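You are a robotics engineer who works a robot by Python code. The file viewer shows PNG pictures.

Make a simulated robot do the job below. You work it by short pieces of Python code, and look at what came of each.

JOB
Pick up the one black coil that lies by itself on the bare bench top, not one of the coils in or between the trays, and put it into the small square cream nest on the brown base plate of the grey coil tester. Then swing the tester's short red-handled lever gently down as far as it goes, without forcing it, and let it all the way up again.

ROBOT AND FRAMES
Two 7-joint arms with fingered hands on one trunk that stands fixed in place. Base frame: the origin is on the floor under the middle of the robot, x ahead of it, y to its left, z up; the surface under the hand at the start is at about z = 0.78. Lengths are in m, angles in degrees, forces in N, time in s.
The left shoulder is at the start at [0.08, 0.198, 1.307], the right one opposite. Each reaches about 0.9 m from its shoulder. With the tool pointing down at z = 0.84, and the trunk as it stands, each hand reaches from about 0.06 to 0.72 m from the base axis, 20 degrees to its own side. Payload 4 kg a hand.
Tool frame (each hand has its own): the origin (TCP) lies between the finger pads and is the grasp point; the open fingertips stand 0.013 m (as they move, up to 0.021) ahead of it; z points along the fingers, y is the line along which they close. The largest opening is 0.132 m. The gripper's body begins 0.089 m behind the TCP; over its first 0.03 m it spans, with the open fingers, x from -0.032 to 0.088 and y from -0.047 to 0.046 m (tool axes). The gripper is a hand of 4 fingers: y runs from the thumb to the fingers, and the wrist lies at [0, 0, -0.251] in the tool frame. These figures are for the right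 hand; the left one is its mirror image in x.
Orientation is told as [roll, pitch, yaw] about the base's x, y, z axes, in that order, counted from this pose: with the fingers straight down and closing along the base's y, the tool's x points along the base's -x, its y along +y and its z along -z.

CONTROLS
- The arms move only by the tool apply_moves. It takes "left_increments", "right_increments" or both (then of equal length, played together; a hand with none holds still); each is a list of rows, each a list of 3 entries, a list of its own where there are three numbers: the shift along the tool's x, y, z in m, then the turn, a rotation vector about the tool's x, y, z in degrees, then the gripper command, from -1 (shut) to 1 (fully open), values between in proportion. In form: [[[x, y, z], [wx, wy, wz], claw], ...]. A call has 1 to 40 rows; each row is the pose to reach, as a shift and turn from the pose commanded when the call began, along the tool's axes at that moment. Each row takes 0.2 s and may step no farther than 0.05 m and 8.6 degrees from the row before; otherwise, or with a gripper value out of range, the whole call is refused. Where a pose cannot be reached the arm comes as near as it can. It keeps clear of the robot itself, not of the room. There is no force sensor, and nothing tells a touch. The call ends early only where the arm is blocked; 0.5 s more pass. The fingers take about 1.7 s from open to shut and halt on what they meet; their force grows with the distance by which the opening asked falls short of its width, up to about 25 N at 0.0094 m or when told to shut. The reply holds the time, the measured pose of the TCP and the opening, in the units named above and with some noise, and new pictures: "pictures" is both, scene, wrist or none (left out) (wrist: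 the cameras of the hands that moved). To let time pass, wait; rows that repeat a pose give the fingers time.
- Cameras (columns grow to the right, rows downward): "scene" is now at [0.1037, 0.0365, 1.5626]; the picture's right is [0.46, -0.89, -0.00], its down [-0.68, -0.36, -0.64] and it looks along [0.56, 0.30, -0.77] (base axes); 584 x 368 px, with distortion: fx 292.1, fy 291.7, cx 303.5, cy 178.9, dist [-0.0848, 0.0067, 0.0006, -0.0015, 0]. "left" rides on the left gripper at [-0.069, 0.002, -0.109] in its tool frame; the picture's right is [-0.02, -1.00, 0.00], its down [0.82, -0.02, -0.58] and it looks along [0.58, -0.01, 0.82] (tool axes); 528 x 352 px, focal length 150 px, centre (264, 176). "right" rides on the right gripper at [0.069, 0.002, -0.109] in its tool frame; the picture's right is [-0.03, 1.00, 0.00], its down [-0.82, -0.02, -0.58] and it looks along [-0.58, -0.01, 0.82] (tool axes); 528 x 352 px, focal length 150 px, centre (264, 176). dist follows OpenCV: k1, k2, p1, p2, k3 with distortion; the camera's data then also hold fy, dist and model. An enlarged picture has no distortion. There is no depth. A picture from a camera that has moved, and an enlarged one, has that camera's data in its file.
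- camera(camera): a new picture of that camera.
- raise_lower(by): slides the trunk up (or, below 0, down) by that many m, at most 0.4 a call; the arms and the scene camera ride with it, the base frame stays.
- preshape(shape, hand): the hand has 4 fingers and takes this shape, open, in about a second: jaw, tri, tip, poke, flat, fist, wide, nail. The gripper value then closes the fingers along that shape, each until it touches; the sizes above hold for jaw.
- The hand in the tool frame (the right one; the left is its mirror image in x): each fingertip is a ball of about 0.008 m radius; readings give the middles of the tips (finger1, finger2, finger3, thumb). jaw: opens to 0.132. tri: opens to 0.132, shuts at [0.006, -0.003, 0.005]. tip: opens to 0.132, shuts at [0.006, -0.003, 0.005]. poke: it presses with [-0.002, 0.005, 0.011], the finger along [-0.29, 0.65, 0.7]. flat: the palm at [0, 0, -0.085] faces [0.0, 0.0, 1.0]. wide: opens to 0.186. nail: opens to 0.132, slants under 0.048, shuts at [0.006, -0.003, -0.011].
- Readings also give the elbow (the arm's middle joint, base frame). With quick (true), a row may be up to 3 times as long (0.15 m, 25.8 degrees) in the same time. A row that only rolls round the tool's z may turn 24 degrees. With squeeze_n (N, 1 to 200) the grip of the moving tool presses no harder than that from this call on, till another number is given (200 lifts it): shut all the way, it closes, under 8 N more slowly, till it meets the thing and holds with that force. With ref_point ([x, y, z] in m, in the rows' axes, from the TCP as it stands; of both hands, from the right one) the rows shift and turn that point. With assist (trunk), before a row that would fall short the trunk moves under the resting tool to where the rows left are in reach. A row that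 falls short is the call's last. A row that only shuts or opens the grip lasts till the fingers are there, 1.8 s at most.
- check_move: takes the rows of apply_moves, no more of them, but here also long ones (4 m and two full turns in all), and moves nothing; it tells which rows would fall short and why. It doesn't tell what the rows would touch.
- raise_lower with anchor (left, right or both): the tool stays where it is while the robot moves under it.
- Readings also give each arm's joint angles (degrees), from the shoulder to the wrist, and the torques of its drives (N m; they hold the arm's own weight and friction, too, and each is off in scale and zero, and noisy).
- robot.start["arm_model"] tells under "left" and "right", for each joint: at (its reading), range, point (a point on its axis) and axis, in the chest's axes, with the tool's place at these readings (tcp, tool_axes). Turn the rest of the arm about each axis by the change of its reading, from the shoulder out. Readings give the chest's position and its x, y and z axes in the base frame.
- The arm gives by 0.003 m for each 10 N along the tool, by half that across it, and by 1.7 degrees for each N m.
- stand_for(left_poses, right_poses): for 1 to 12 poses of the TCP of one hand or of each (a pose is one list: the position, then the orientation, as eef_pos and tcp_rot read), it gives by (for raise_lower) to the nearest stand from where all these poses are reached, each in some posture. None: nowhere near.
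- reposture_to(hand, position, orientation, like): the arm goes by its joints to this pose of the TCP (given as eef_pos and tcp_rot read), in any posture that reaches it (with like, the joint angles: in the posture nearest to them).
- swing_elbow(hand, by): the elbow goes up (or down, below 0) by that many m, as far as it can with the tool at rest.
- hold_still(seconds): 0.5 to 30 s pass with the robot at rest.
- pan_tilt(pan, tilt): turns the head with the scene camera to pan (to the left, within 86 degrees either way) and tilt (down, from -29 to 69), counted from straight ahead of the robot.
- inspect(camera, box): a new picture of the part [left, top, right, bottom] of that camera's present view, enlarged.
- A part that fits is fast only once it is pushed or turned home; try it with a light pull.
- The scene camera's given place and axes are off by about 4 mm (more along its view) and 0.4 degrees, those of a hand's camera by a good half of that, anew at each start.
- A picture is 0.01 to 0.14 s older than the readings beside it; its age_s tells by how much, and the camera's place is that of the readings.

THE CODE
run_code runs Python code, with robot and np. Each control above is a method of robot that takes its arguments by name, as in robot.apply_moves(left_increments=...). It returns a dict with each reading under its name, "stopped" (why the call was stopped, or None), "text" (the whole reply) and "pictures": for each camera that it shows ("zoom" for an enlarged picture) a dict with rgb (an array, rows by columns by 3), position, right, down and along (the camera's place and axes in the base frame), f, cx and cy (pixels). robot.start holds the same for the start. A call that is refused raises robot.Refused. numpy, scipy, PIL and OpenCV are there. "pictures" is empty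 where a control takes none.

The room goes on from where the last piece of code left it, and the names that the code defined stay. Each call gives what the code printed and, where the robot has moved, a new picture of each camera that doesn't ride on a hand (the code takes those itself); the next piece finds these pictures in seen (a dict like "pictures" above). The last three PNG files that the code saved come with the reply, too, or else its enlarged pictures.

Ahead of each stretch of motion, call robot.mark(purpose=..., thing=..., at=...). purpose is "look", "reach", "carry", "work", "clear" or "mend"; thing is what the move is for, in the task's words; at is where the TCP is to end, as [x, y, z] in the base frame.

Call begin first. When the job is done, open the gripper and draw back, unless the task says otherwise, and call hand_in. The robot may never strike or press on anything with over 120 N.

Request:
begin()

```text
The code runs in /workdir/runs/start0.
t: 0.0
left_eef_pos: [0.5457, 0.3272, 1.1104]
left_tcp_rot: [0.1, 0.1, -0.1]
left_finger_gap: 0.1319
left_shape: jaw
left_fingertips: [[-0.0181, 0.074, 0.0047], [0.0186, 0.0743, 0.0051], [0.0177, -0.0735, 0.0048], [-0.0179, -0.0737, 0.0045]]
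left_joint angles: [15.6, 19.5, 96.0, 2.1, 72.2, -161.8, 146.5]
left_joint torques: [-0.55, 13.77, 10.27, 7.68, -0.01, 0.08, 0.14]
left_elbow: [0.2648, 0.2497, 1.2537]
right_eef_pos: [0.6223, -0.1821, 1.1107]
right_tcp_rot: [0.0, 0.1, -0.1]
right_finger_gap: 0.1319
right_shape: jaw
right_fingertips: [[0.0169, 0.0743, 0.0047], [-0.0178, 0.0733, 0.0054], [-0.0178, -0.0738, 0.0046], [0.0182, -0.0737, 0.0056]]
right_joint angles: [-1.5, 36.6, 68.7, 12.9, 105.6, 164.1, 17.1]
right_joint torques: [1.43, 17.03, 9.04, 4.49, 0.25, 0.08, -0.33]
right_elbow: [0.3317, -0.1908, 1.2518]
trunk travel left (down, up): [-0.717, 0.123]
chest position: [0.0041, 0.0002, 1.3069]
chest axes: [[1.0, 0.0, -0.0032], [0.0, 1.0, -0.0004], [0.0032, 0.0004, 1.0]]
head pan, tilt: [27.6, 50.3]
at 0 s; pictures: scene
```

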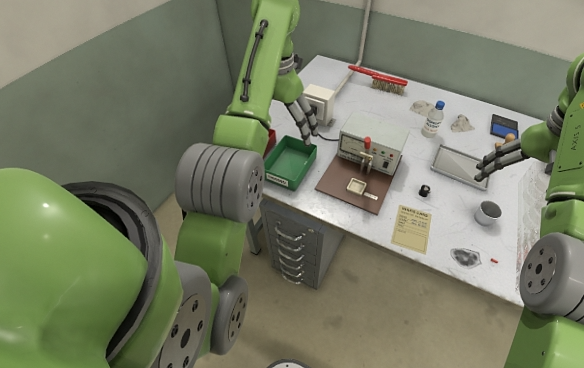

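```python
from PIL import Image
import json
print(robot.start.keys())
print({k:v for k,v in robot.start['pictures']['scene'].items() if k!='rgb'})
print(robot.start['arm_model'])
Z={}
for n,b in dict(a=[300,105,430,225],b=[395,160,465,215],c=[230,60,584,310]).items():
    r=robot.inspect(camera='scene',box=b)
    Z[n]=r['pictures']['zoom']
    print({k:v for k,v in Z[n].items() if k!='rgb'}, Z[n]['rgb'].shape)
    Image.fromarray(Z[n]['rgb']).save(f'z{n}.png')
```

```text
dict_keys(['stopped', 'text', 't', 'left_eef_pos', 'left_tcp_rot', 'left_finger_gap', 'left_shape', 'left_fingertips', 'left_joint angles', 'left_joint torques', 'left_elbow', 'right_eef_pos', 'right_tcp_rot', 'right_finger_gap', 'right_shape', 'right_fingertips', 'right_joint angles', 'right_joint torques', 'right_elbow', 'trunk travel left (down, up)', 'chest position', 'chest axes', 'head pan, tilt', 'pictures', 'arm_model'])
{'position': array([0.1037, 0.0365, 1.5626]), 'right': array([ 0.4626, -0.8866, -0.0011]), 'down': array([-0.6841, -0.3562, -0.6365]), 'along': array([ 0.5639,  0.2951, -0.7713]), 'f': 292.1, 'cx': 303.5, 'cy': 178.9, 'fy': 291.7, 'dist': array([-0.0848,  0.0067,  0.0006, -0.0015,  0.    ]), 'model': 'radial', 'age_s': 0.019}
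{'left': {'at': [15.63, 19.54, 96.04, 2.07, 72.16, -161.75, 146.51], 'range': [[-107.0, 107.0], [-66.0, 124.0], [-26.0, 95.0], [2.0, 147.0], [-164.0, 164.0], [-164.0, 164.0], [-172.0, 172.0]], 'point': [[0.0755, 0.1969, 0.1005], [0.0758, 0.197, 0.0005], [0.1304, 0.2122, -0.1576], [0.261, 0.2488, -0.0521], [0.3603, 0.2766, -0.0384], [0.537, 0.326, 0.0585], [0.5374, 0.3262, -0.0115]], 'axis': [[-0.0032, -0.0004, 1.0], [0.2695, -0.963, 0.0004], [0.2695, -0.963, 0.0004], [0.2695, -0.963, 0.0004], [-0.8514, -0.2385, -0.4671], [-0.7252, -0.4783, 0.4953], [-0.0055, -0.0018, 1.0]], 'slides': [False, False, False, False, False, False, False], 'tcp': [0.5384, 0.3265, -0.1928], 'tool_axes': [[-1.0, 0.0006, -0.0055], [0.0006, 1.0, 0.0018], [0.0055, 0.0018, -1.0]]}, 'right': {'at': [-1.5, 36.59, 68.7, 12.93, 105.6, 164.1, 17.1], 'range': [[-107.0, 107.0], [-66.0, 124.0], [-26.0, 95.0], [2.0, 147.0], [-164.0, 164.0], [-164.0, 164.0], [-172.0, 172.0]], 'point': [[0.0755, -0.1981, 0.1003], [0.0758, -0.1981, 0.0003], [0.1763, -0.1954, -0.1342], [0.3285, -0.1914, -0.0547], [0.4315, -0.1887, -0.0399], [0.614, -0.184, 0.0588], [0.6143, -0.184, -0.0112]], 'axis': [[0.0032, 0.0004, -1.0], [0.0262, -0.9997, -0.0003], [0.0262, -0.9997, -0.0003], [0.0262, -0.9997, -0.0003], [0.8793, 0.0229, 0.4757], [0.8303, 0.2549, -0.4956], [0.0054, 0.0005, -1.0]], 'slides': [False, False, False, False, False, False, False], 'tcp': [0.6153, -0.1839, -0.1926], 'tool_axes': [[-1.0, 0.0, -0.0054], [0.0, 1.0, 0.0005], [0.0054, 0.0005, -1.0]]}}
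{'position': array([0.1037, 0.0365, 1.5626]), 'right': array([ 0.4626, -0.8866, -0.0011]), 'down': array([-0.6841, -0.3562, -0.6365]), 'along': array([ 0.5639,  0.2951, -0.7713]), 'f': 884.7, 'cx': 100.8, 'cy': 229.5, 'age_s': 0.019} (372, 584, 3)
{'position': array([0.1037, 0.0365, 1.5626]), 'right': array([ 0.4626, -0.8866, -0.0011]), 'down': array([-0.6841, -0.3562, -0.6365]), 'along': array([ 0.5639,  0.2951, -0.7713]), 'f': 1918.0, 'cx': -558.3, 'cy': 128.0, 'age_s': 0.019} (372, 584, 3)
{'position': array([0.1037, 0.0365, 1.5626]), 'right': array([ 0.4626, -0.8866, -0.0011]), 'down': array([-0.6841, -0.3562, -0.6365]), 'along': array([ 0.5639,  0.2951, -0.7713]), 'f': 387.1, 'cx': 132.3, 'cy': 177.1, 'age_s': 0.019} (372, 584, 3)
at 0 s; pictures: za.png, zb.png, zc.png
```

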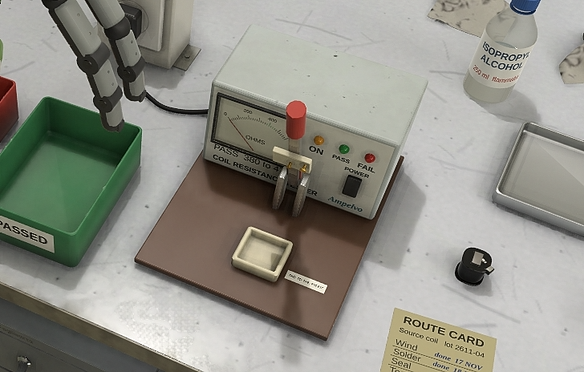

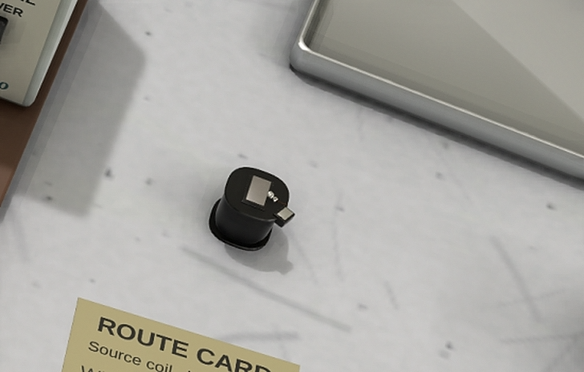

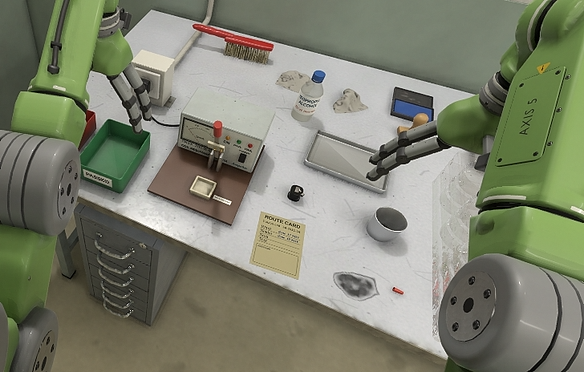

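```python
for n,b in dict(d=[335,168,390,203],e=[340,130,395,180],f=[380,195,445,260]).items():
    r=robot.inspect(camera='scene',box=b)
    Z[n]=r['pictures']['zoom']
    print({k:v for k,v in Z[n].items() if k in('f','cx','cy')}, Z[n]['rgb'].shape)
    Image.fromarray(Z[n]['rgb']).resize((1168,744),Image.LANCZOS).save(f'z{n}.png')
```

```text
{'f': 3056.4, 'cx': -330.2, 'cy': 116.5} (372, 584, 3)
{'f': 2145.8, 'cx': -183.0, 'cy': 364.3} (372, 584, 3)
{'f': 1616.3, 'cx': -324.7, 'cy': -89.8} (372, 584, 3)
at 0 s; pictures: zd.png, ze.png, zf.png
```

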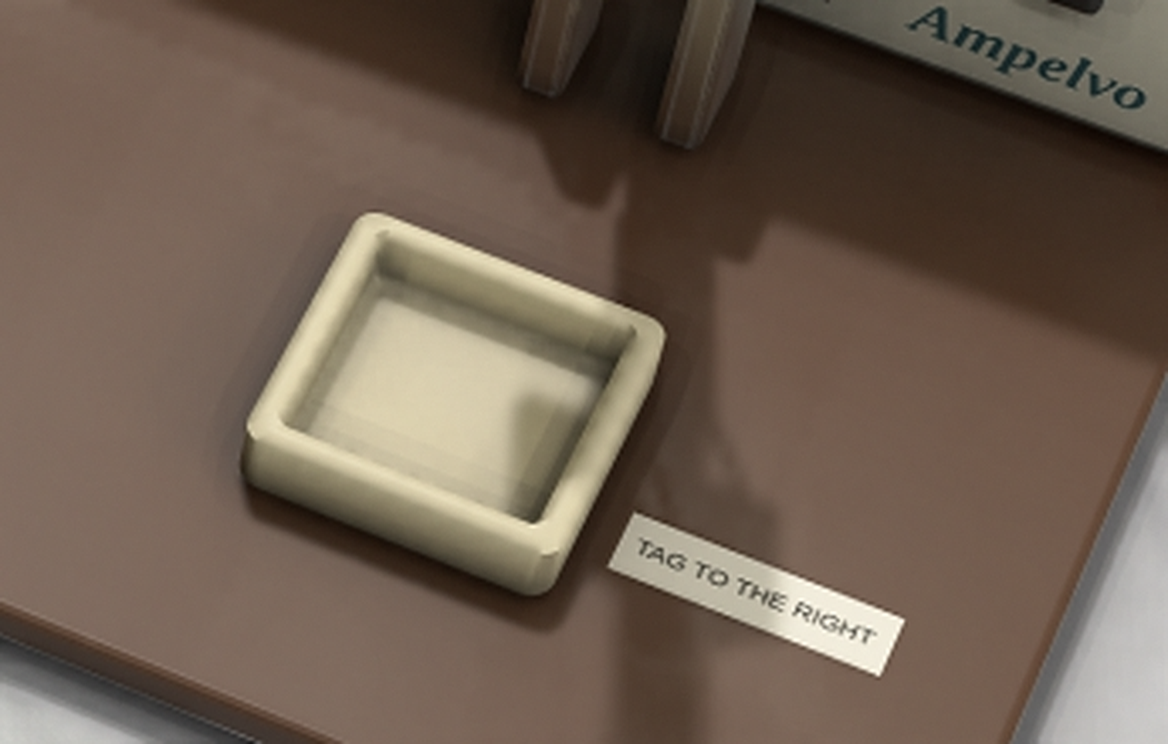

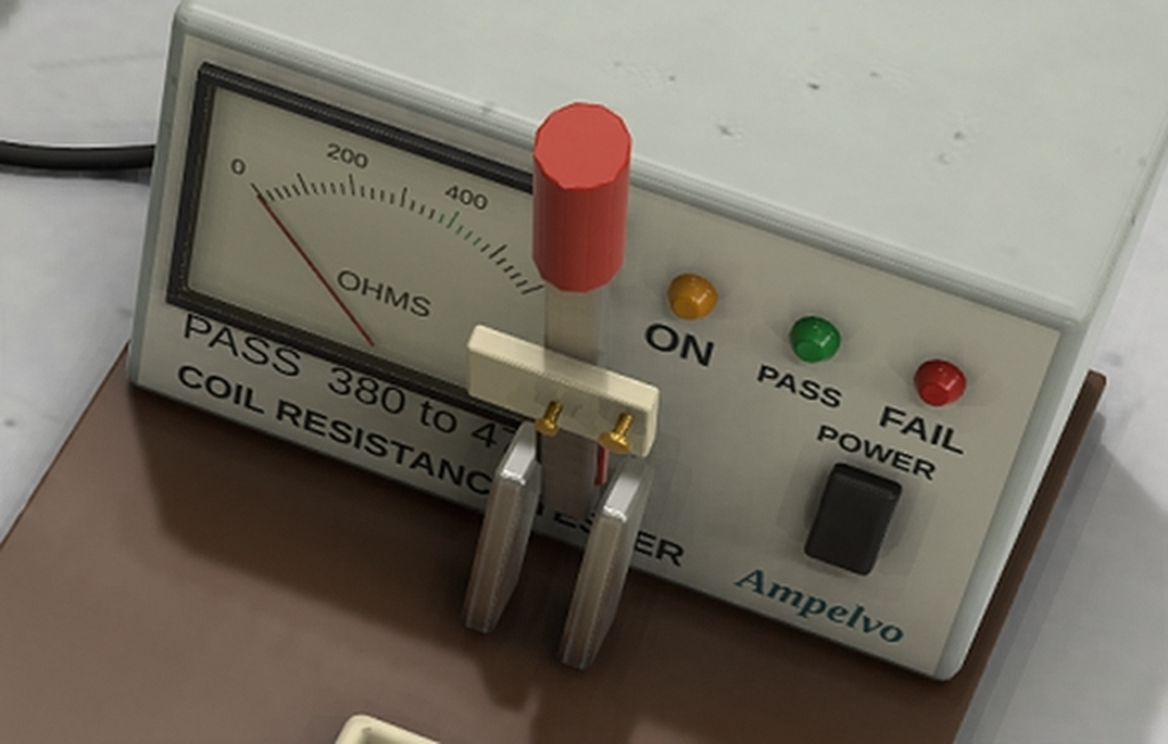

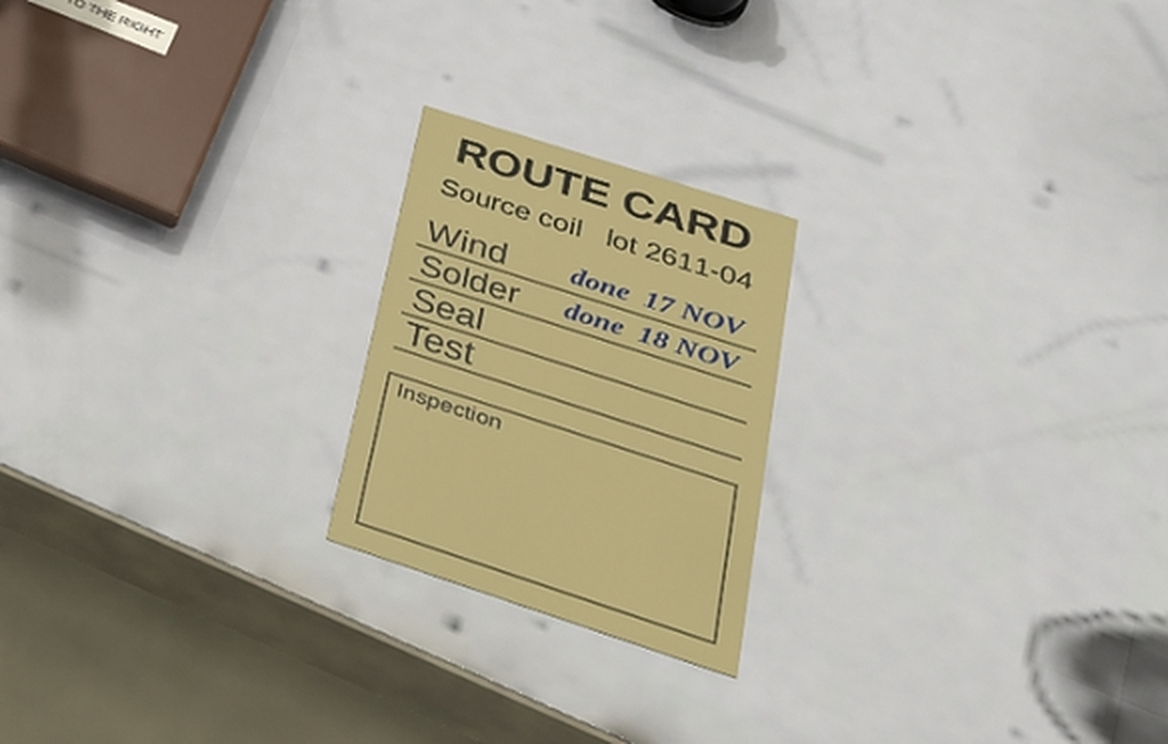

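```python
P={}
for c in ['left','right']:
    r=robot.camera(camera=c)
    P[c]=r['pictures'][c]
    print({k:v for k,v in P[c].items() if k!='rgb'})
    Image.fromarray(P[c]['rgb']).resize((1056,704),Image.LANCZOS).save(f'{c}.png')
r=robot.inspect(camera='scene',box=[410,178,440,202]); Z['g']=r['pictures']['zoom']
print({k:v for k,v in Z['g'].items() if k in('f','cx','cy')})
Image.fromarray(Z['g']['rgb']).resize((1168,744),Image.LANCZOS).save('zg.png')
```

```text
{'position': array([0.6149, 0.3281, 1.2195]), 'right': array([ 0.0229, -0.9997, -0.0018]), 'down': array([-0.8155, -0.0197,  0.5785]), 'along': array([-0.5783, -0.0117, -0.8158]), 'f': 150.1, 'cx': 264.0, 'cy': 176.0, 'age_s': 0.022}
{'position': array([ 0.5532, -0.1814,  1.2192]), 'right': array([ 0.025 ,  0.9997, -0.0014]), 'down': array([ 0.8174, -0.0197,  0.5757]), 'along': array([ 0.5755, -0.0156, -0.8177]), 'f': 150.1, 'cx': 264.0, 'cy': 176.0, 'age_s': 0.027}
{'f': 3862.4, 'cx': -1343.9, 'cy': 36.5}
at 0 s; pictures: left.png, right.png, zg.png
```

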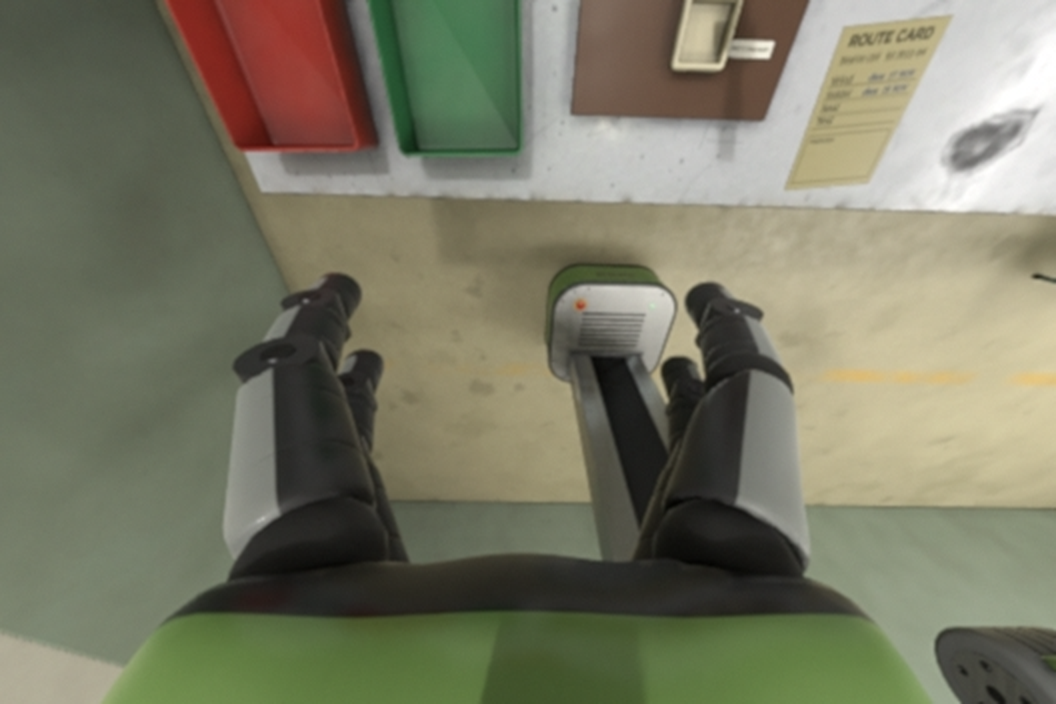

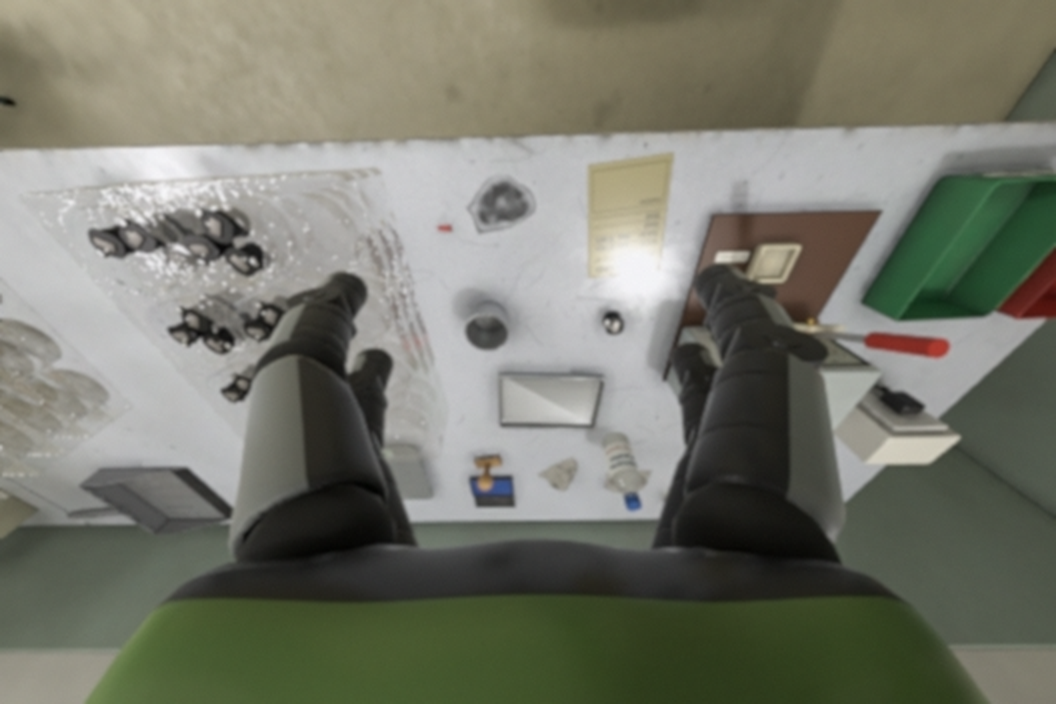

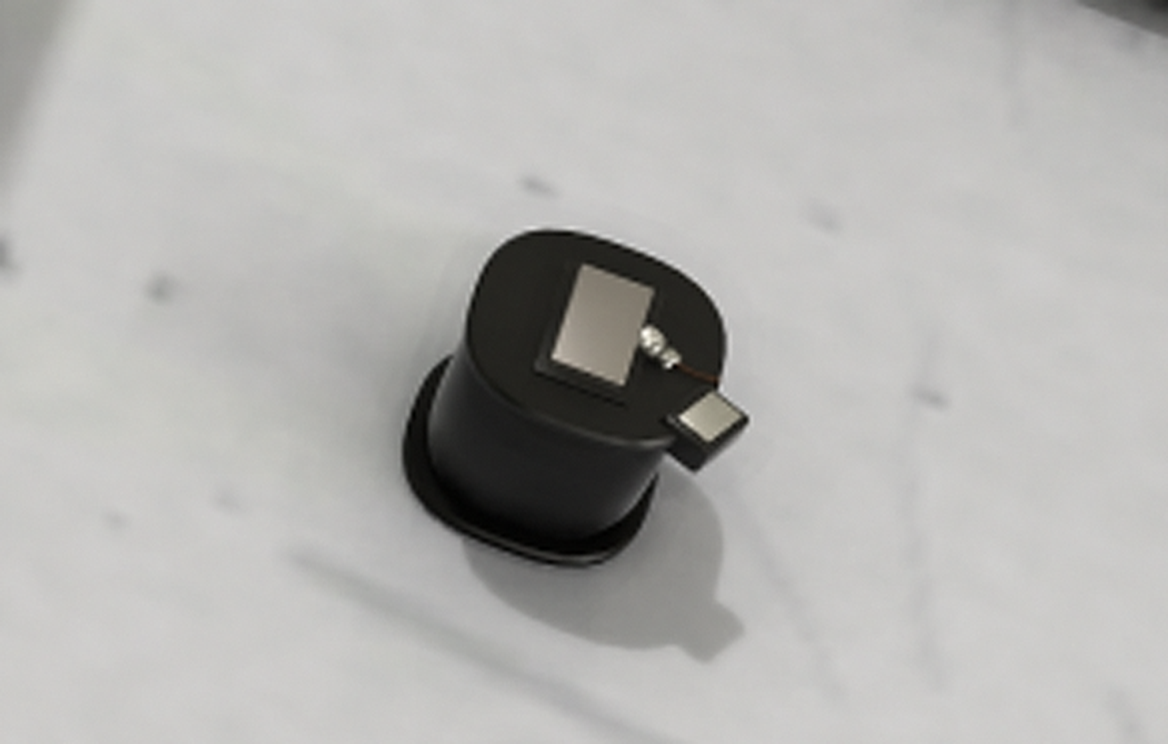

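```python
def zoom(cam,box,name,scale=2):
    r=robot.inspect(camera=cam,box=box); z=r['pictures']['zoom']; Z[name]=z
    h,w=z['rgb'].shape[:2]
    Image.fromarray(z['rgb']).resize((w*scale,h*scale),Image.LANCZOS).save(f'{name}.png')
    print(name,{k:v for k,v in z.items() if k in('f','cx','cy')},(w,h))
    return z
zoom('right',[340,95,490,195],'r1')
zoom('right',[270,70,360,180],'r2')
zoom('left',[280,0,480,110],'l1')
```

```text
r1 {'f': 528.4, 'cx': -267.5, 'cy': 285.1} (528, 352)
r2 {'f': 480.3, 'cx': 100.8, 'cy': 339.2} (528, 352)
l1 {'f': 396.3, 'cx': -42.2, 'cy': 464.6} (528, 352)
at 0 s; pictures: r1.png, r2.png, l1.png
```

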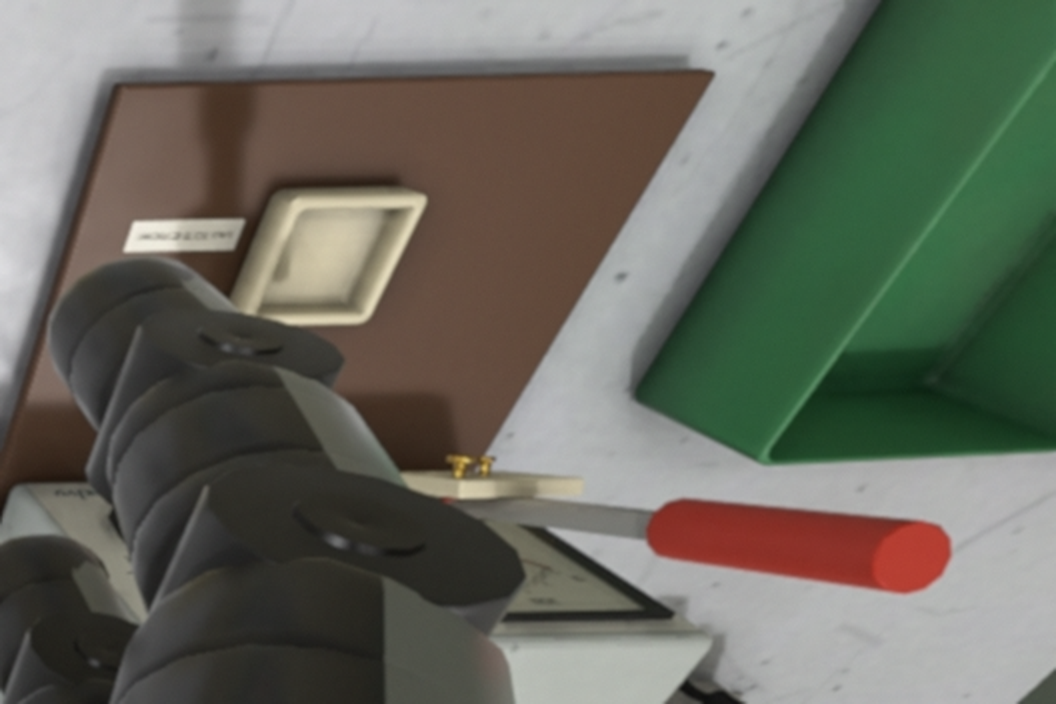

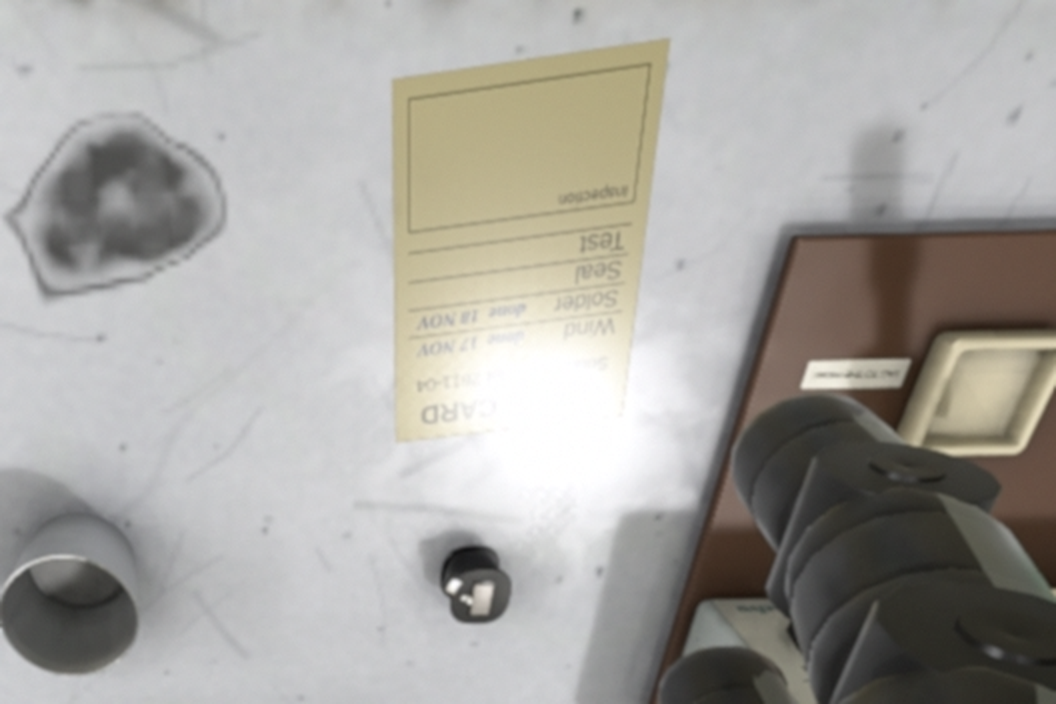

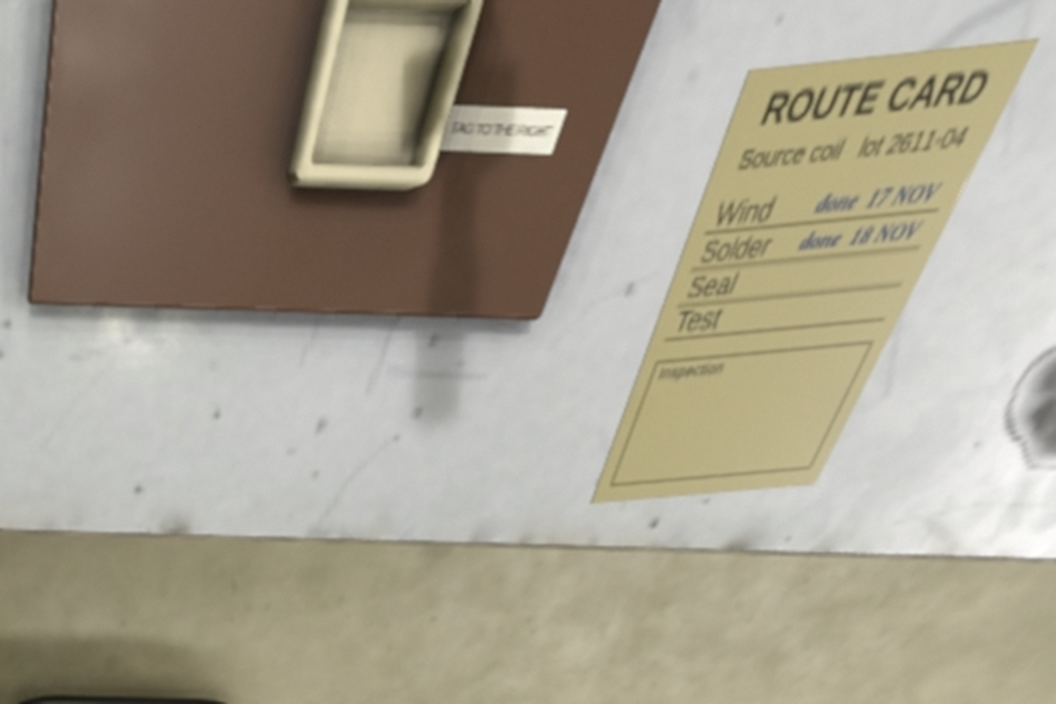

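```python
def ray(z,u,v,s=2):
    u=u/s; v=v/s
    d=z['along']+z['right']*(u-z['cx'])/z['f']+z['down']*(v-z['cy'])/z.get('fy',z['f'])
    return np.array(z['position']),d/np.linalg.norm(d)
def tri(*obs):
    A=np.zeros((3,3));b=np.zeros(3);rs=[]
    for o in obs:
        p,d=ray(Z[o[0]],*o[1:]);M=np.eye(3)-np.outer(d,d);A+=M;b+=M@p;rs.append((p,d))
    x=np.linalg.solve(A,b)
    return x.round(4),[round(1000*np.linalg.norm(np.cross(x-p,d)),1) for p,d in rs]
def onz(n,u,v,zz,s=2):
    p,d=ray(Z[n],u,v,s); return (p+d*(zz-p[2])/d[2]).round(4)
def proj(n,x,s=2):
    z=Z[n];q=np.array(x)-z['position'];w=q@z['along']
    return np.array([z['cx']+z['f']*(q@z['right'])/w, z['cy']+z.get('fy',z['f'])*(q@z['down'])/w])*s
print('card TL',tri(('f',424,106),('l1',749,71)))
print('card TR',tri(('f',798,220),('l1',1037,39),('r2',397,442)))
print('card BL',tri(('f',327,539),('l1',591,502),('r2',669,39)))
print('card BR',tri(('f',737,677),('l1',815,484),('r2',392,79)))
print('plate FR',tri(('f',178,217),('l1',540,317),('r2',794,238),('r1',116,86)))
print('plate FL',tri(('a',135,258,1),('l1',29,300),('r1',714,72)))
print('label FR',tri(('d',881,676),('l1',552,155),('r1',134,220)))
print('label BR',tri(('d',905,619),('l1',567,109),('r1',123,252)))
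print('nest in FL',tri(('d',283,422),('l1',312,164),('r1',412,207)))
print('nest in FR',tri(('d',535,524),('l1',420,166),('r1',295,208)))
print('handle top',tri(('e',582,145),('r1',912,557)))
print('coil core top',tri(('g',603,325),('r2',482,599)))
print('coil tag',tri(('g',712,417),('r2',454,586)))
print('pin1',tri(('e',546,425),('r1',484,459)))
print('pin2',tri(('e',614,441),('r1',459,459)))
```

```text
card TL (array([0.7174, 0.0099, 0.7837]), [np.float64(4.2), np.float64(4.2)])
card TR (array([ 0.7274, -0.0941,  0.7829]), [np.float64(5.2), np.float64(3.8), np.float64(1.6)])
card BL (array([ 0.5703, -0.0054,  0.7832]), [np.float64(4.2), np.float64(3.6), np.float64(1.4)])
card BR (array([ 0.5805, -0.1093,  0.7837]), [np.float64(4.5), np.float64(3.7), np.float64(1.3)])
plate FR (array([0.6399, 0.0598, 0.7926]), [np.float64(5.1), np.float64(3.3), np.float64(1.6), np.float64(1.6)])
plate FL (array([0.6409, 0.279 , 0.795 ]), [np.float64(4.7), np.float64(3.4), np.float64(3.0)])
label FR (array([0.6895, 0.0811, 0.7962]), [np.float64(4.8), np.float64(3.5), np.float64(2.0)])
label BR (array([0.7023, 0.0813, 0.7955]), [np.float64(4.6), np.float64(3.5), np.float64(1.8)])
nest in FL (array([0.6829, 0.1781, 0.8093]), [np.float64(4.7), np.float64(3.6), np.float64(2.1)])
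nest in FR (array([0.6836, 0.1361, 0.8067]), [np.float64(5.1), np.float64(3.4), np.float64(2.8)])
handle top (array([0.7031, 0.153 , 1.0176]), [np.float64(3.1), np.float64(3.1)])
coil core top (array([ 0.7917, -0.0525,  0.8218]), [np.float64(2.0), np.float64(2.0)])
coil tag (array([ 0.7838, -0.067 ,  0.8221]), [np.float64(1.8), np.float64(1.8)])
pin1 (array([0.7356, 0.1533, 0.9124]), [np.float64(3.1), np.float64(3.1)])
pin2 (array([0.7316, 0.1382, 0.9188]), [np.float64(3.0), np.float64(3.0)])
at 0 s; pictures: none, as the robot has not moved
```

```python
from scipy.optimize import least_squares
from scipy.spatial.transform import Rotation as R
import cv2
zoom('right',[291,147,321,175],'r3')
obs={
'cTL':[('f',424,106),('l1',749,71)],
'cTR':[('f',798,220),('l1',1037,39),('r2',397,442)],
'cBL':[('f',327,539),('l1',591,502),('r2',669,39)],
'cBR':[('f',737,677),('l1',815,484),('r2',392,79)],
'pFR':[('f',178,217),('l1',540,317),('r2',794,238),('r1',116,86)],
'pFL':[('a',135*2,258*2),('l1',29,300),('r1',714,72)],
'lFR':[('d',881,676),('l1',552,155),('r1',134,220)],
'lBR':[('d',905,619),('l1',567,109),('r1',123,252)],
'lFL':[('d',608,567),('r1',245,219)],
'lBL':[('d',634,513),('r1',235,251)],
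'sp1':[('f',453,623),('l1',654,523),('r2',578,15)],
'sp2':[('f',323,265),('l1',629,289),('r2',680,264)],
'htop':[('e',582,145),('r1',912,557)],
'core':[('g',603,325),('r2',482,599)],
'tag':[('g',712,417),('r2',454,586)],
}
camof=lambda n:'left' if n[0]=='l' else 'right' if n[0]=='r' else 'scene'
Z0={k:dict(v) for k,v in Z.items()}
cams=['scene','left','right']
def corr(z,c):
    z=dict(z);Rm=R.from_rotvec(c[3:]).as_matrix()
    z['position']=np.array(z['position'])+c[:3]
    for k in('right','down','along'): z[k]=Rm@z[k]
    return z
names=list(obs)
X0=np.array([tri(*obs[n])[0] for n in names])
def res(p):
    C={c:p[6*i:6*i+6] for i,c in enumerate(cams)};X=p[18:].reshape(-1,3);r=[]
    for c in cams:
        s=(0.004,0.4) if c=='scene' else (0.0024,0.25)
        r+=list(C[c][:3]/s[0]*1.5)+list(C[c][3:]/np.radians(s[1])*1.5)
    for n,x in zip(names,X):
        for o in obs[n]:
            z=corr(Z0[o[0]],C[camof(o[0])]);pp,d=ray(z,*o[1:])
            r+=list(np.cross(x-pp,d)/0.0005)
    zs=[X[names.index(n)][2] for n in('cTL','cTR','cBL','cBR','sp1','sp2')]
    r+=list((np.array(zs)-np.mean(zs))/0.0004)
    return np.array(r)
s=least_squares(res,np.r_[np.zeros(18),X0.ravel()])
CC={c:s.x[6*i:6*i+6] for i,c in enumerate(cams)}
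for c in cams: print(c,(CC[c][:3]*1000).round(1),np.degrees(CC[c][3:]).round(2))
for k in Z0: Z[k]=corr(Z0[k],CC[camof(k)])
for n in names: print(n,tri(*obs[n])[0],np.array(tri(*obs[n])[1]))
```

```text
r3 {'f': 1887.0, 'cx': -264.0, 'cy': 364.6} (528, 352)
scene [-1.4  0.8 -2.6] [0.06 0.22 0.17]
left [ 0.4 -0.   0.5] [-0.07 -0.03  0.01]
right [ 0.1 -0.2  0.4] [ 0.09  0.04 -0.04]
cTL [0.7155 0.011  0.7815] [0. 0.]
cTR [ 0.7265 -0.0931  0.7809] [0.2 0.1 0.1]
cBL [ 0.5691 -0.0045  0.781 ] [0.3 0.1 0.2]
cBR [ 0.5794 -0.1086  0.7817] [0.2 0.1 0.1]
pFR [0.6392 0.0611 0.7906] [0.8 0.1 0.3 0.4]
pFL [0.6399 0.2807 0.792 ] [0.4 0.1 0.3]
lFR [0.6885 0.0823 0.794 ] [0.2 0.  0.2]
lBR [0.7014 0.0825 0.7933] [0.2 0.2 0.2]
lFL [0.6893 0.1267 0.7935] [0. 0.]
lBL [0.7016 0.127  0.7937] [0.7 0.7]
sp1 [ 0.5607 -0.0405  0.7812] [0.1 0.1 0.1]
sp2 [0.6501 0.021  0.7808] [0.1 0.  0.1]
htop [0.7033 0.157  1.0133] [0. 0.]
core [ 0.7982 -0.049   0.8079] [0. 0.]
tag [ 0.7904 -0.0638  0.8077] [0.2 0.2]
at 0 s; pictures: r3.png
```

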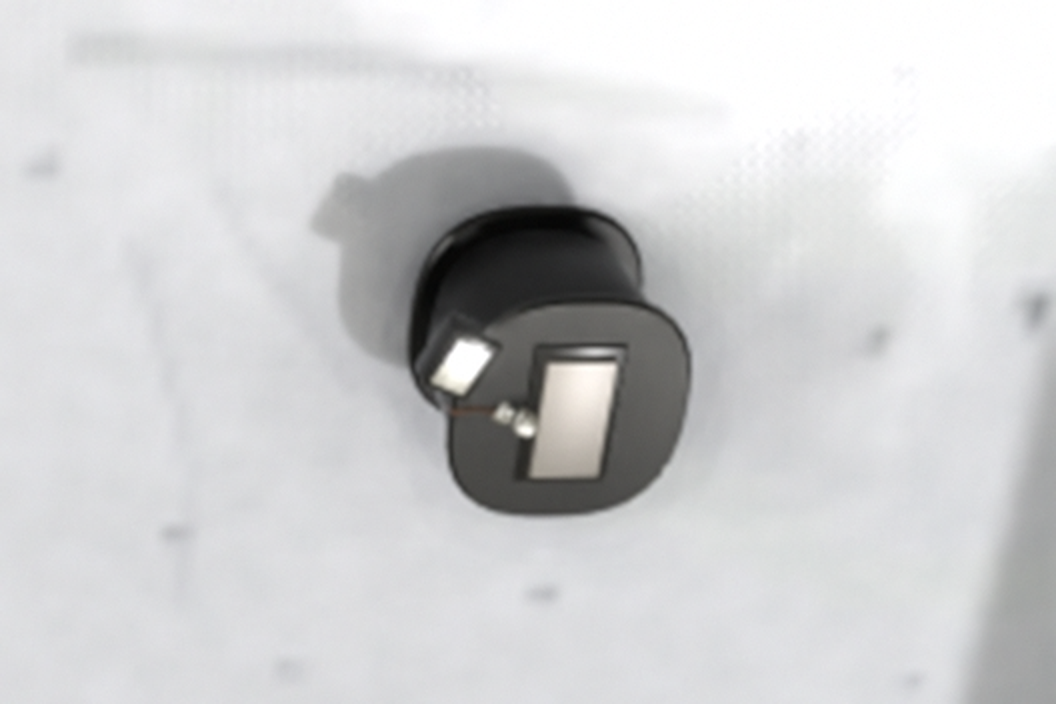

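```python
def rect(n,cx,cy,zz,half=0.035,N=560,grid=0.01):
    xs=cx+half-np.arange(N)*2*half/N; ys=cy+half-np.arange(N)*2*half/N
    Xg,Yg=np.meshgrid(xs,ys,indexing='ij');z=Z[n]
    Q=np.stack([Xg,Yg,np.full_like(Xg,zz)],-1)-z['position'];w=Q@z['along']
    u=z['cx']+z['f']*(Q@z['right'])/w-0.25;v=z['cy']+z.get('fy',z['f'])*(Q@z['down'])/w-0.25
    im=cv2.remap(z['rgb'],u.astype('f4'),v.astype('f4'),cv2.INTER_CUBIC)
    im=(255*(im/255.)**0.65).astype('u1')
    for g in np.arange(np.ceil((cx-half)/grid),(cx+half)/grid):
        r=int(round((cx+half-g*grid)*N/2/half));cv2.line(im,(0,r),(N,r),(0,160,255),1);cv2.putText(im,f'{g*grid:.3f}',(0,r-2),0,0.4,(255,0,0))
    for g in np.arange(np.ceil((cy-half)/grid),(cy+half)/grid):
        c=int(round((cy+half-g*grid)*N/2/half));cv2.line(im,(c,0),(c,N),(0,160,255),1);cv2.putText(im,f'{g*grid:.3f}',(c+2,12),0,0.4,(255,0,0))
    return im
Image.fromarray(np.vstack([np.hstack([rect('g',0.79,-0.05,0.783),rect('r3',0.79,-0.05,0.783)]),np.hstack([rect('g',0.79,-0.05,0.813),rect('r3',0.79,-0.05,0.813)])])).save('rc.png')
Image.fromarray(np.hstack([rect('d',0.704,0.158,0.806,0.04),rect('r1',0.704,0.158,0.806,0.04),rect('l1',0.704,0.158,0.806,0.04)])).save('rn.png')
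print('nest in FL',tri(('d',283,422),('l1',312,164),('r1',412,207)))
print('nest in FR',tri(('d',535,524),('l1',420,166),('r1',295,208)))
print('pin1',tri(('e',546,425),('r1',484,459)))
print('pin2',tri(('e',614,441),('r1',459,459)))
```

```text
nest in FL (array([0.682 , 0.1794, 0.8069]), [np.float64(0.1), np.float64(0.2), np.float64(0.1)])
nest in FR (array([0.6826, 0.1374, 0.8044]), [np.float64(1.0), np.float64(0.2), np.float64(0.9)])
pin1 (array([0.7367, 0.158 , 0.9061]), [np.float64(0.1), np.float64(0.1)])
pin2 (array([0.7328, 0.1429, 0.9124]), [np.float64(0.1), np.float64(0.1)])
at 0 s; pictures: rc.png, rn.png
```

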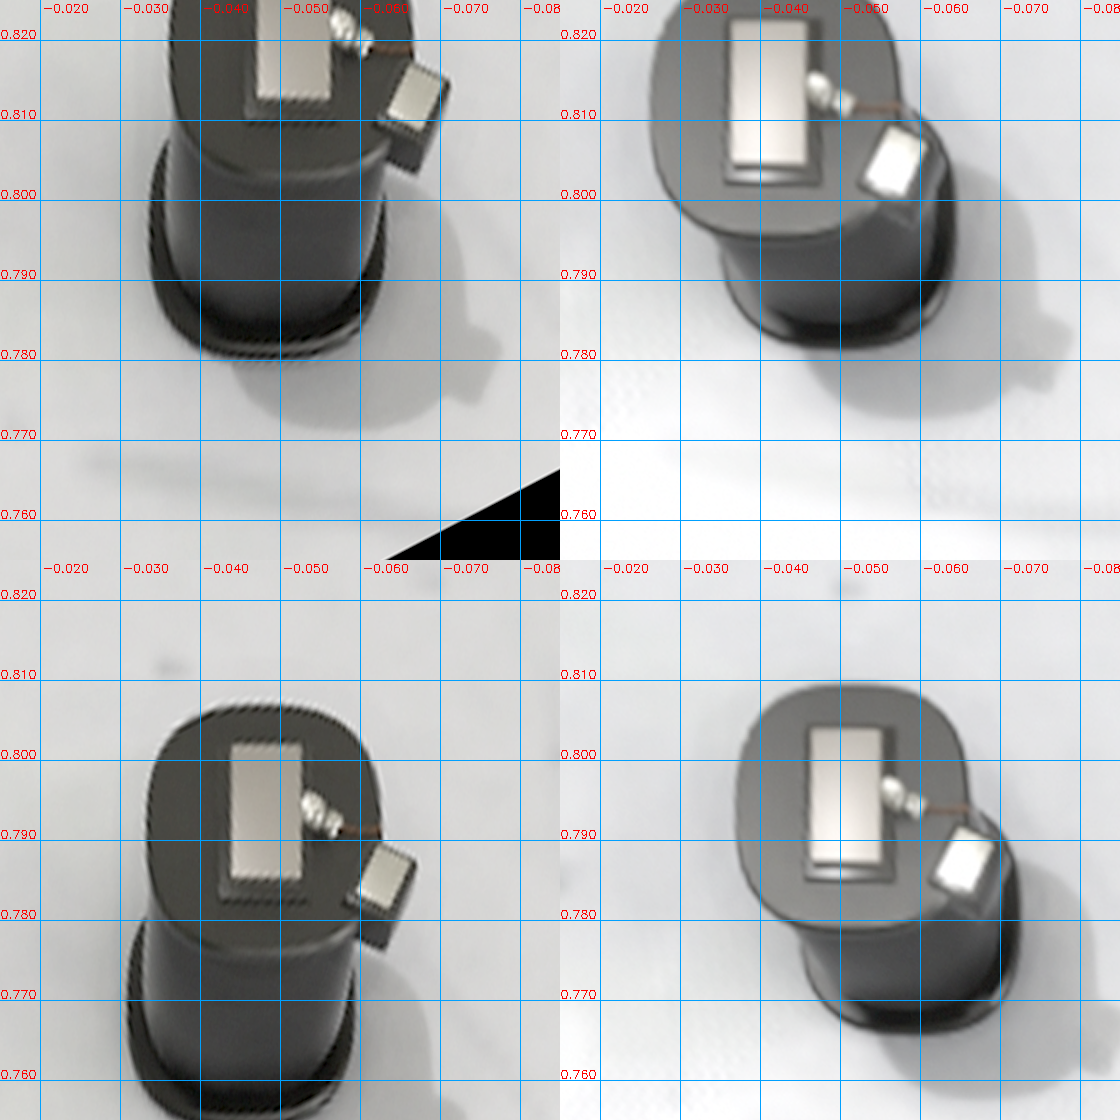

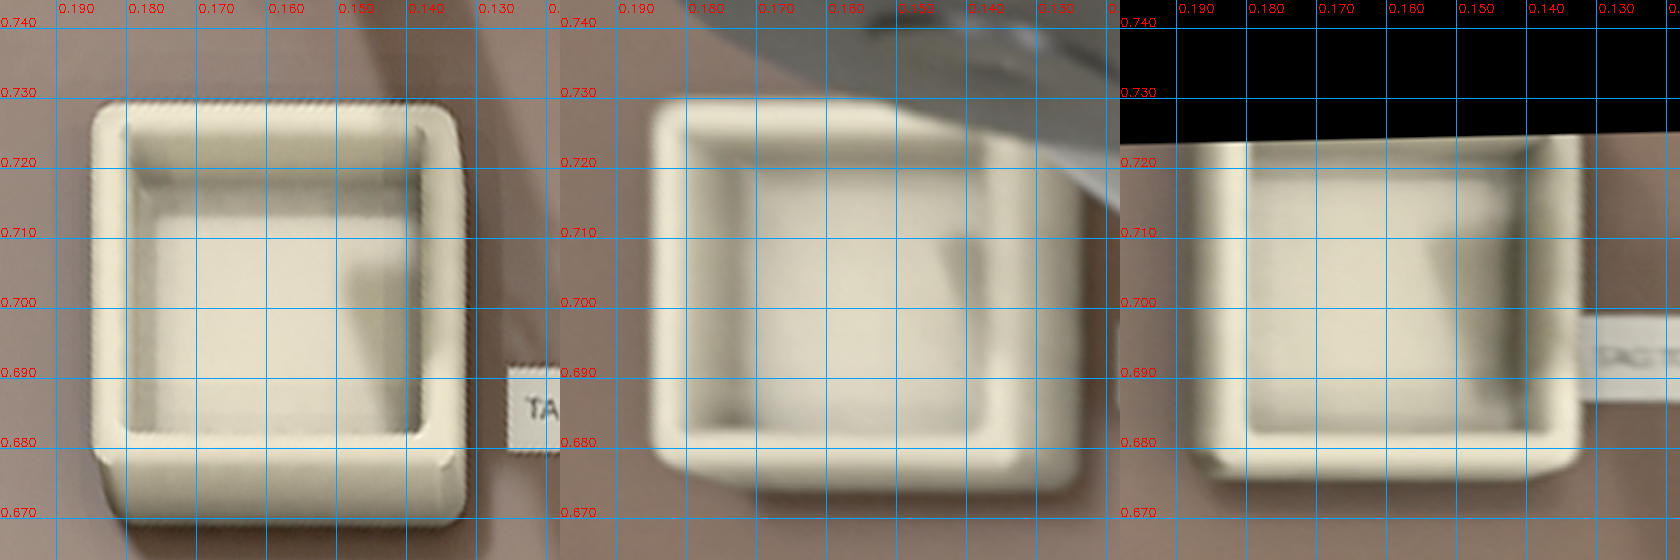

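```python
for th in (25,30,35,40):
  for yaw in (0,12):
    poses=[[0.797,-0.049,0.803,0,-th,yaw],[0.704,0.158,0.818,0,-th,yaw],[0.75,0.0,0.87,0,-th,yaw],[0.715,0.158,0.99,0,-th,0],[0.615,0.158,0.845,0,-th,0]]
    try:
        r=robot.stand_for(right_poses=poses); print(th,yaw,r['text'])
    except robot.Refused as e: print(th,yaw,e)
for th0,th1 in ((25,45),(25,70),(22,90),(35,35)):
    r=robot.stand_for(left_poses=[[0.715,0.158,0.99,0,-th0,0],[0.65,0.158,0.95,0,-(th0+th1)/2,0],[0.615,0.158,0.845,0,-th1,0]]);print('L',th0,th1,r['text'])
print([m for m in dir(robot) if not m.startswith('_')])
```

```text
25 0 by: None
25 12 by: None
30 0 by: None
30 12 by: None
35 0 by: -0.2
35 12 by: -0.2
40 0 by: -0.2
40 12 by: -0.2
L 25 45 by: 0.0
L 25 70 by: 0.0
L 22 90 by: -0.1
L 35 35 by: 0.0
['Refused', 'start']
at 0 s; pictures: scene
```

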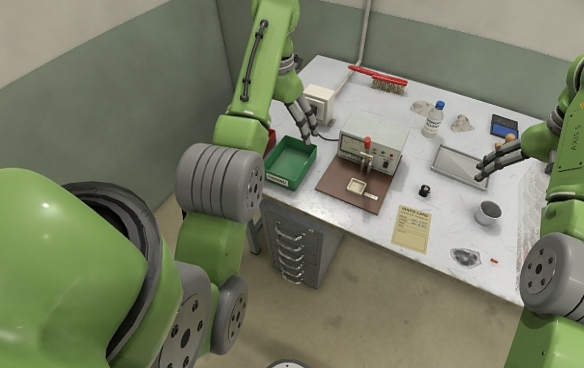

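```python
AM=robot.start['arm_model']
R0=np.diag([-1.,1,-1])
def Rm(rpy): return R.from_euler('xyz',rpy,degrees=True).as_matrix()@R0
def rpy(M): return R.from_matrix(M@R0.T).as_euler('xyz',degrees=True)
CH=np.array(robot.start['chest position']);CA=np.array(robot.start['chest axes']).T
def fk(h,q,dz=0,pts=False):
    m=AM[h];M=np.eye(3);t=np.zeros(3);PP=[]
    for i in range(7):
        p=np.array(m['point'][i]);a=np.array(m['axis'][i]);a=a/np.linalg.norm(a)
        PP.append(M@p+t)
        Ri=R.from_rotvec(a*np.radians(q[i]-m['at'][i])).as_matrix()
        t=t+M@(p-Ri@p);M=M@Ri
    o=CH+[0,0,dz]
    pos=o+CA@(M@np.array(m['tcp'])+t);Rt=CA@M@np.array(m['tool_axes']).T
    if pts: return pos,Rt,np.array([o+CA@p for p in PP])
    return pos,Rt
def ik(h,pos,Rt,q0,dz):
    lo,hi=np.array(AM[h]['range']).T;q0=np.clip(q0,lo+1e-3,hi-1e-3)
    def f(q):
        p,M=fk(h,q,dz);return np.r_[(p-pos)*1000,R.from_matrix(M@Rt.T).as_rotvec()*300,(q-q0)*0.003]
    s=least_squares(f,q0,bounds=(lo,hi));return s.x,np.linalg.norm(s.fun[:6])
def track(h,poses,dz,q=None,n=6):
    q=np.array(AM[h]['at']) if q is None else q
    for P_ in poses:
        p0,M0=fk(h,q,dz);M1=Rm(P_[3:]);w=R.from_matrix(M1@M0.T).as_rotvec()
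        for s in np.linspace(0,1,n+1)[1:]:
            q,e=ik(h,p0+(np.array(P_[:3])-p0)*s,R.from_rotvec(w*s).as_matrix()@M0,q,dz)
        print('  ',P_,q.round(0),round(e,1),'elbow',fk(h,q,dz,True)[2][3].round(2))
    return q
for dz,th,yaw in((-0.15,35,10),(-0.2,33,10),(-0.2,35,10),(-0.2,38,10)):
    print(dz,th,yaw)
    track('right',[[0.74,-0.06,0.88,0,-th,yaw],[0.797,-0.049,0.801,0,-th,yaw],[0.704,0.158,0.85,0,-th,yaw],[0.704,0.158,0.816,0,-th,yaw],[0.715,0.158,0.99,0,-th,0],[0.615,0.158,0.845,0,-th,0]],dz)
print('left')
track('left',[[0.66,0.17,1.03,0,-30,0],[0.715,0.158,0.99,0,-30,0],[0.65,0.158,0.95,0,-45,0],[0.615,0.158,0.845,0,-60,0]],-0.2)
```

```text
-0.15 35 10
   [0.74, -0.06, 0.88, 0, -35, 10] [-12.  29.  34.  57. 147. 102.  60.] 0.0 elbow [ 0.32 -0.15  0.97]
   [0.797, -0.049, 0.801, 0, -35, 10] [-12.  45.  15.  41. 157.  78.  70.] 0.0 elbow [ 0.36 -0.14  0.99]
   [0.704, 0.158, 0.85, 0, -35, 10] [-34.  44.  20.  44. 139.  91.  87.] 0.0 elbow [ 0.31 -0.04  1.  ]
   [0.704, 0.158, 0.816, 0, -35, 10] [-34.  43.  17.  43. 141.  85.  90.] 0.0 elbow [ 0.31 -0.04  0.98]
   [0.715, 0.158, 0.99, 0, -35, 0] [-36.  61.  22.  34. 127. 106.  88.] 0.0 elbow [ 0.34 -0.01  1.09]
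   [0.615, 0.158, 0.845, 0, -35, 0] [-42.  27.  32.  57. 123. 107.  93.] 0.0 elbow [ 0.26 -0.04  0.95]
-0.2 33 10
   [0.74, -0.06, 0.88, 0, -33, 10] [-12.  35.  36.  54. 142. 112.  55.] 0.0 elbow [ 0.34 -0.14  0.95]
   [0.797, -0.049, 0.801, 0, -33, 10] [-12.  48.  17.  41. 153.  88.  66.] 0.0 elbow [ 0.37 -0.14  0.96]
   [0.704, 0.158, 0.85, 0, -33, 10] [-34.  49.  22.  43. 136.  99.  82.] 0.0 elbow [ 0.33 -0.03  0.97]
   [0.704, 0.158, 0.816, 0, -33, 10] [-34.  47.  19.  43. 138.  95.  85.] 0.0 elbow [ 0.32 -0.03  0.96]
   [0.715, 0.158, 0.99, 0, -33, 0] [-36.  71.  19.  29. 126. 110.  85.] 0.0 elbow [ 0.35 -0.01  1.09]
   [0.615, 0.158, 0.845, 0, -33, 0] [-42.  31.  36.  55. 120. 117.  86.] 0.0 elbow [ 0.27 -0.03  0.93]
-0.2 35 10
   [0.74, -0.06, 0.88, 0, -35, 10] [-12.  33.  36.  56. 143. 110.  56.] 0.0 elbow [ 0.33 -0.14  0.94]
   [0.797, -0.049, 0.801, 0, -35, 10] [-12.  45.  19.  43. 154.  86.  67.] 0.0 elbow [ 0.36 -0.14  0.95]
   [0.704, 0.158, 0.85, 0, -35, 10] [-34.  46.  23.  45. 136.  98.  83.] 0.0 elbow [ 0.32 -0.03  0.97]
   [0.704, 0.158, 0.816, 0, -35, 10] [-34.  45.  21.  45. 138.  93.  86.] 0.0 elbow [ 0.32 -0.04  0.95]
   [0.715, 0.158, 0.99, 0, -35, 0] [-36.  67.  21.  31. 125. 110.  85.] 0.0 elbow [ 0.34 -0.01  1.08]
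   [0.615, 0.158, 0.845, 0, -35, 0] [-42.  29.  36.  56. 119. 115.  87.] 0.0 elbow [ 0.26 -0.03  0.92]
-0.2 38 10
   [0.74, -0.06, 0.88, 0, -38, 10] [-12.  30.  37.  59. 145. 107.  58.] 0.0 elbow [ 0.33 -0.14  0.93]
   [0.797, -0.049, 0.801, 0, -38, 10] [-12.  42.  21.  46. 154.  84.  68.] 0.0 elbow [ 0.35 -0.14  0.94]
   [0.704, 0.158, 0.85, 0, -38, 10] [-35.  43.  25.  47. 136.  96.  84.] 0.0 elbow [ 0.31 -0.04  0.95]
   [0.704, 0.158, 0.816, 0, -38, 10] [-35.  41.  22.  47. 138.  91.  87.] 0.0 elbow [ 0.31 -0.04  0.94]
   [0.715, 0.158, 0.99, 0, -38, 0] [-37.  63.  24.  34. 124. 109.  86.] 0.0 elbow [ 0.34 -0.01  1.06]
   [0.615, 0.158, 0.845, 0, -38, 0] [-43.  27.  36.  59. 119. 112.  89.] 0.0 elbow [ 0.26 -0.03  0.91]
left
   [0.66, 0.17, 1.03, 0, -30, 0] [  -3.   27.   80.   32.   52. -140.  146.] 0.0 elbow [0.31 0.18 1.04]
   [0.715, 0.158, 0.99, 0, -30, 0] [  -4.   36.   63.   32.   43. -127.  138.] 0.0 elbow [0.34 0.18 1.03]
   [0.65, 0.158, 0.95, 0, -45, 0] [  -6.   -1.   73.   67.   34. -116.  132.] 0.0 elbow [0.25 0.18 0.92]
   [0.615, 0.158, 0.845, 0, -60, 0] [ -7. -24.  55.  94.  15. -76. 118.] 0.0 elbow [0.13 0.19 0.83]
at 0 s; pictures: none, as the robot has not moved
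```

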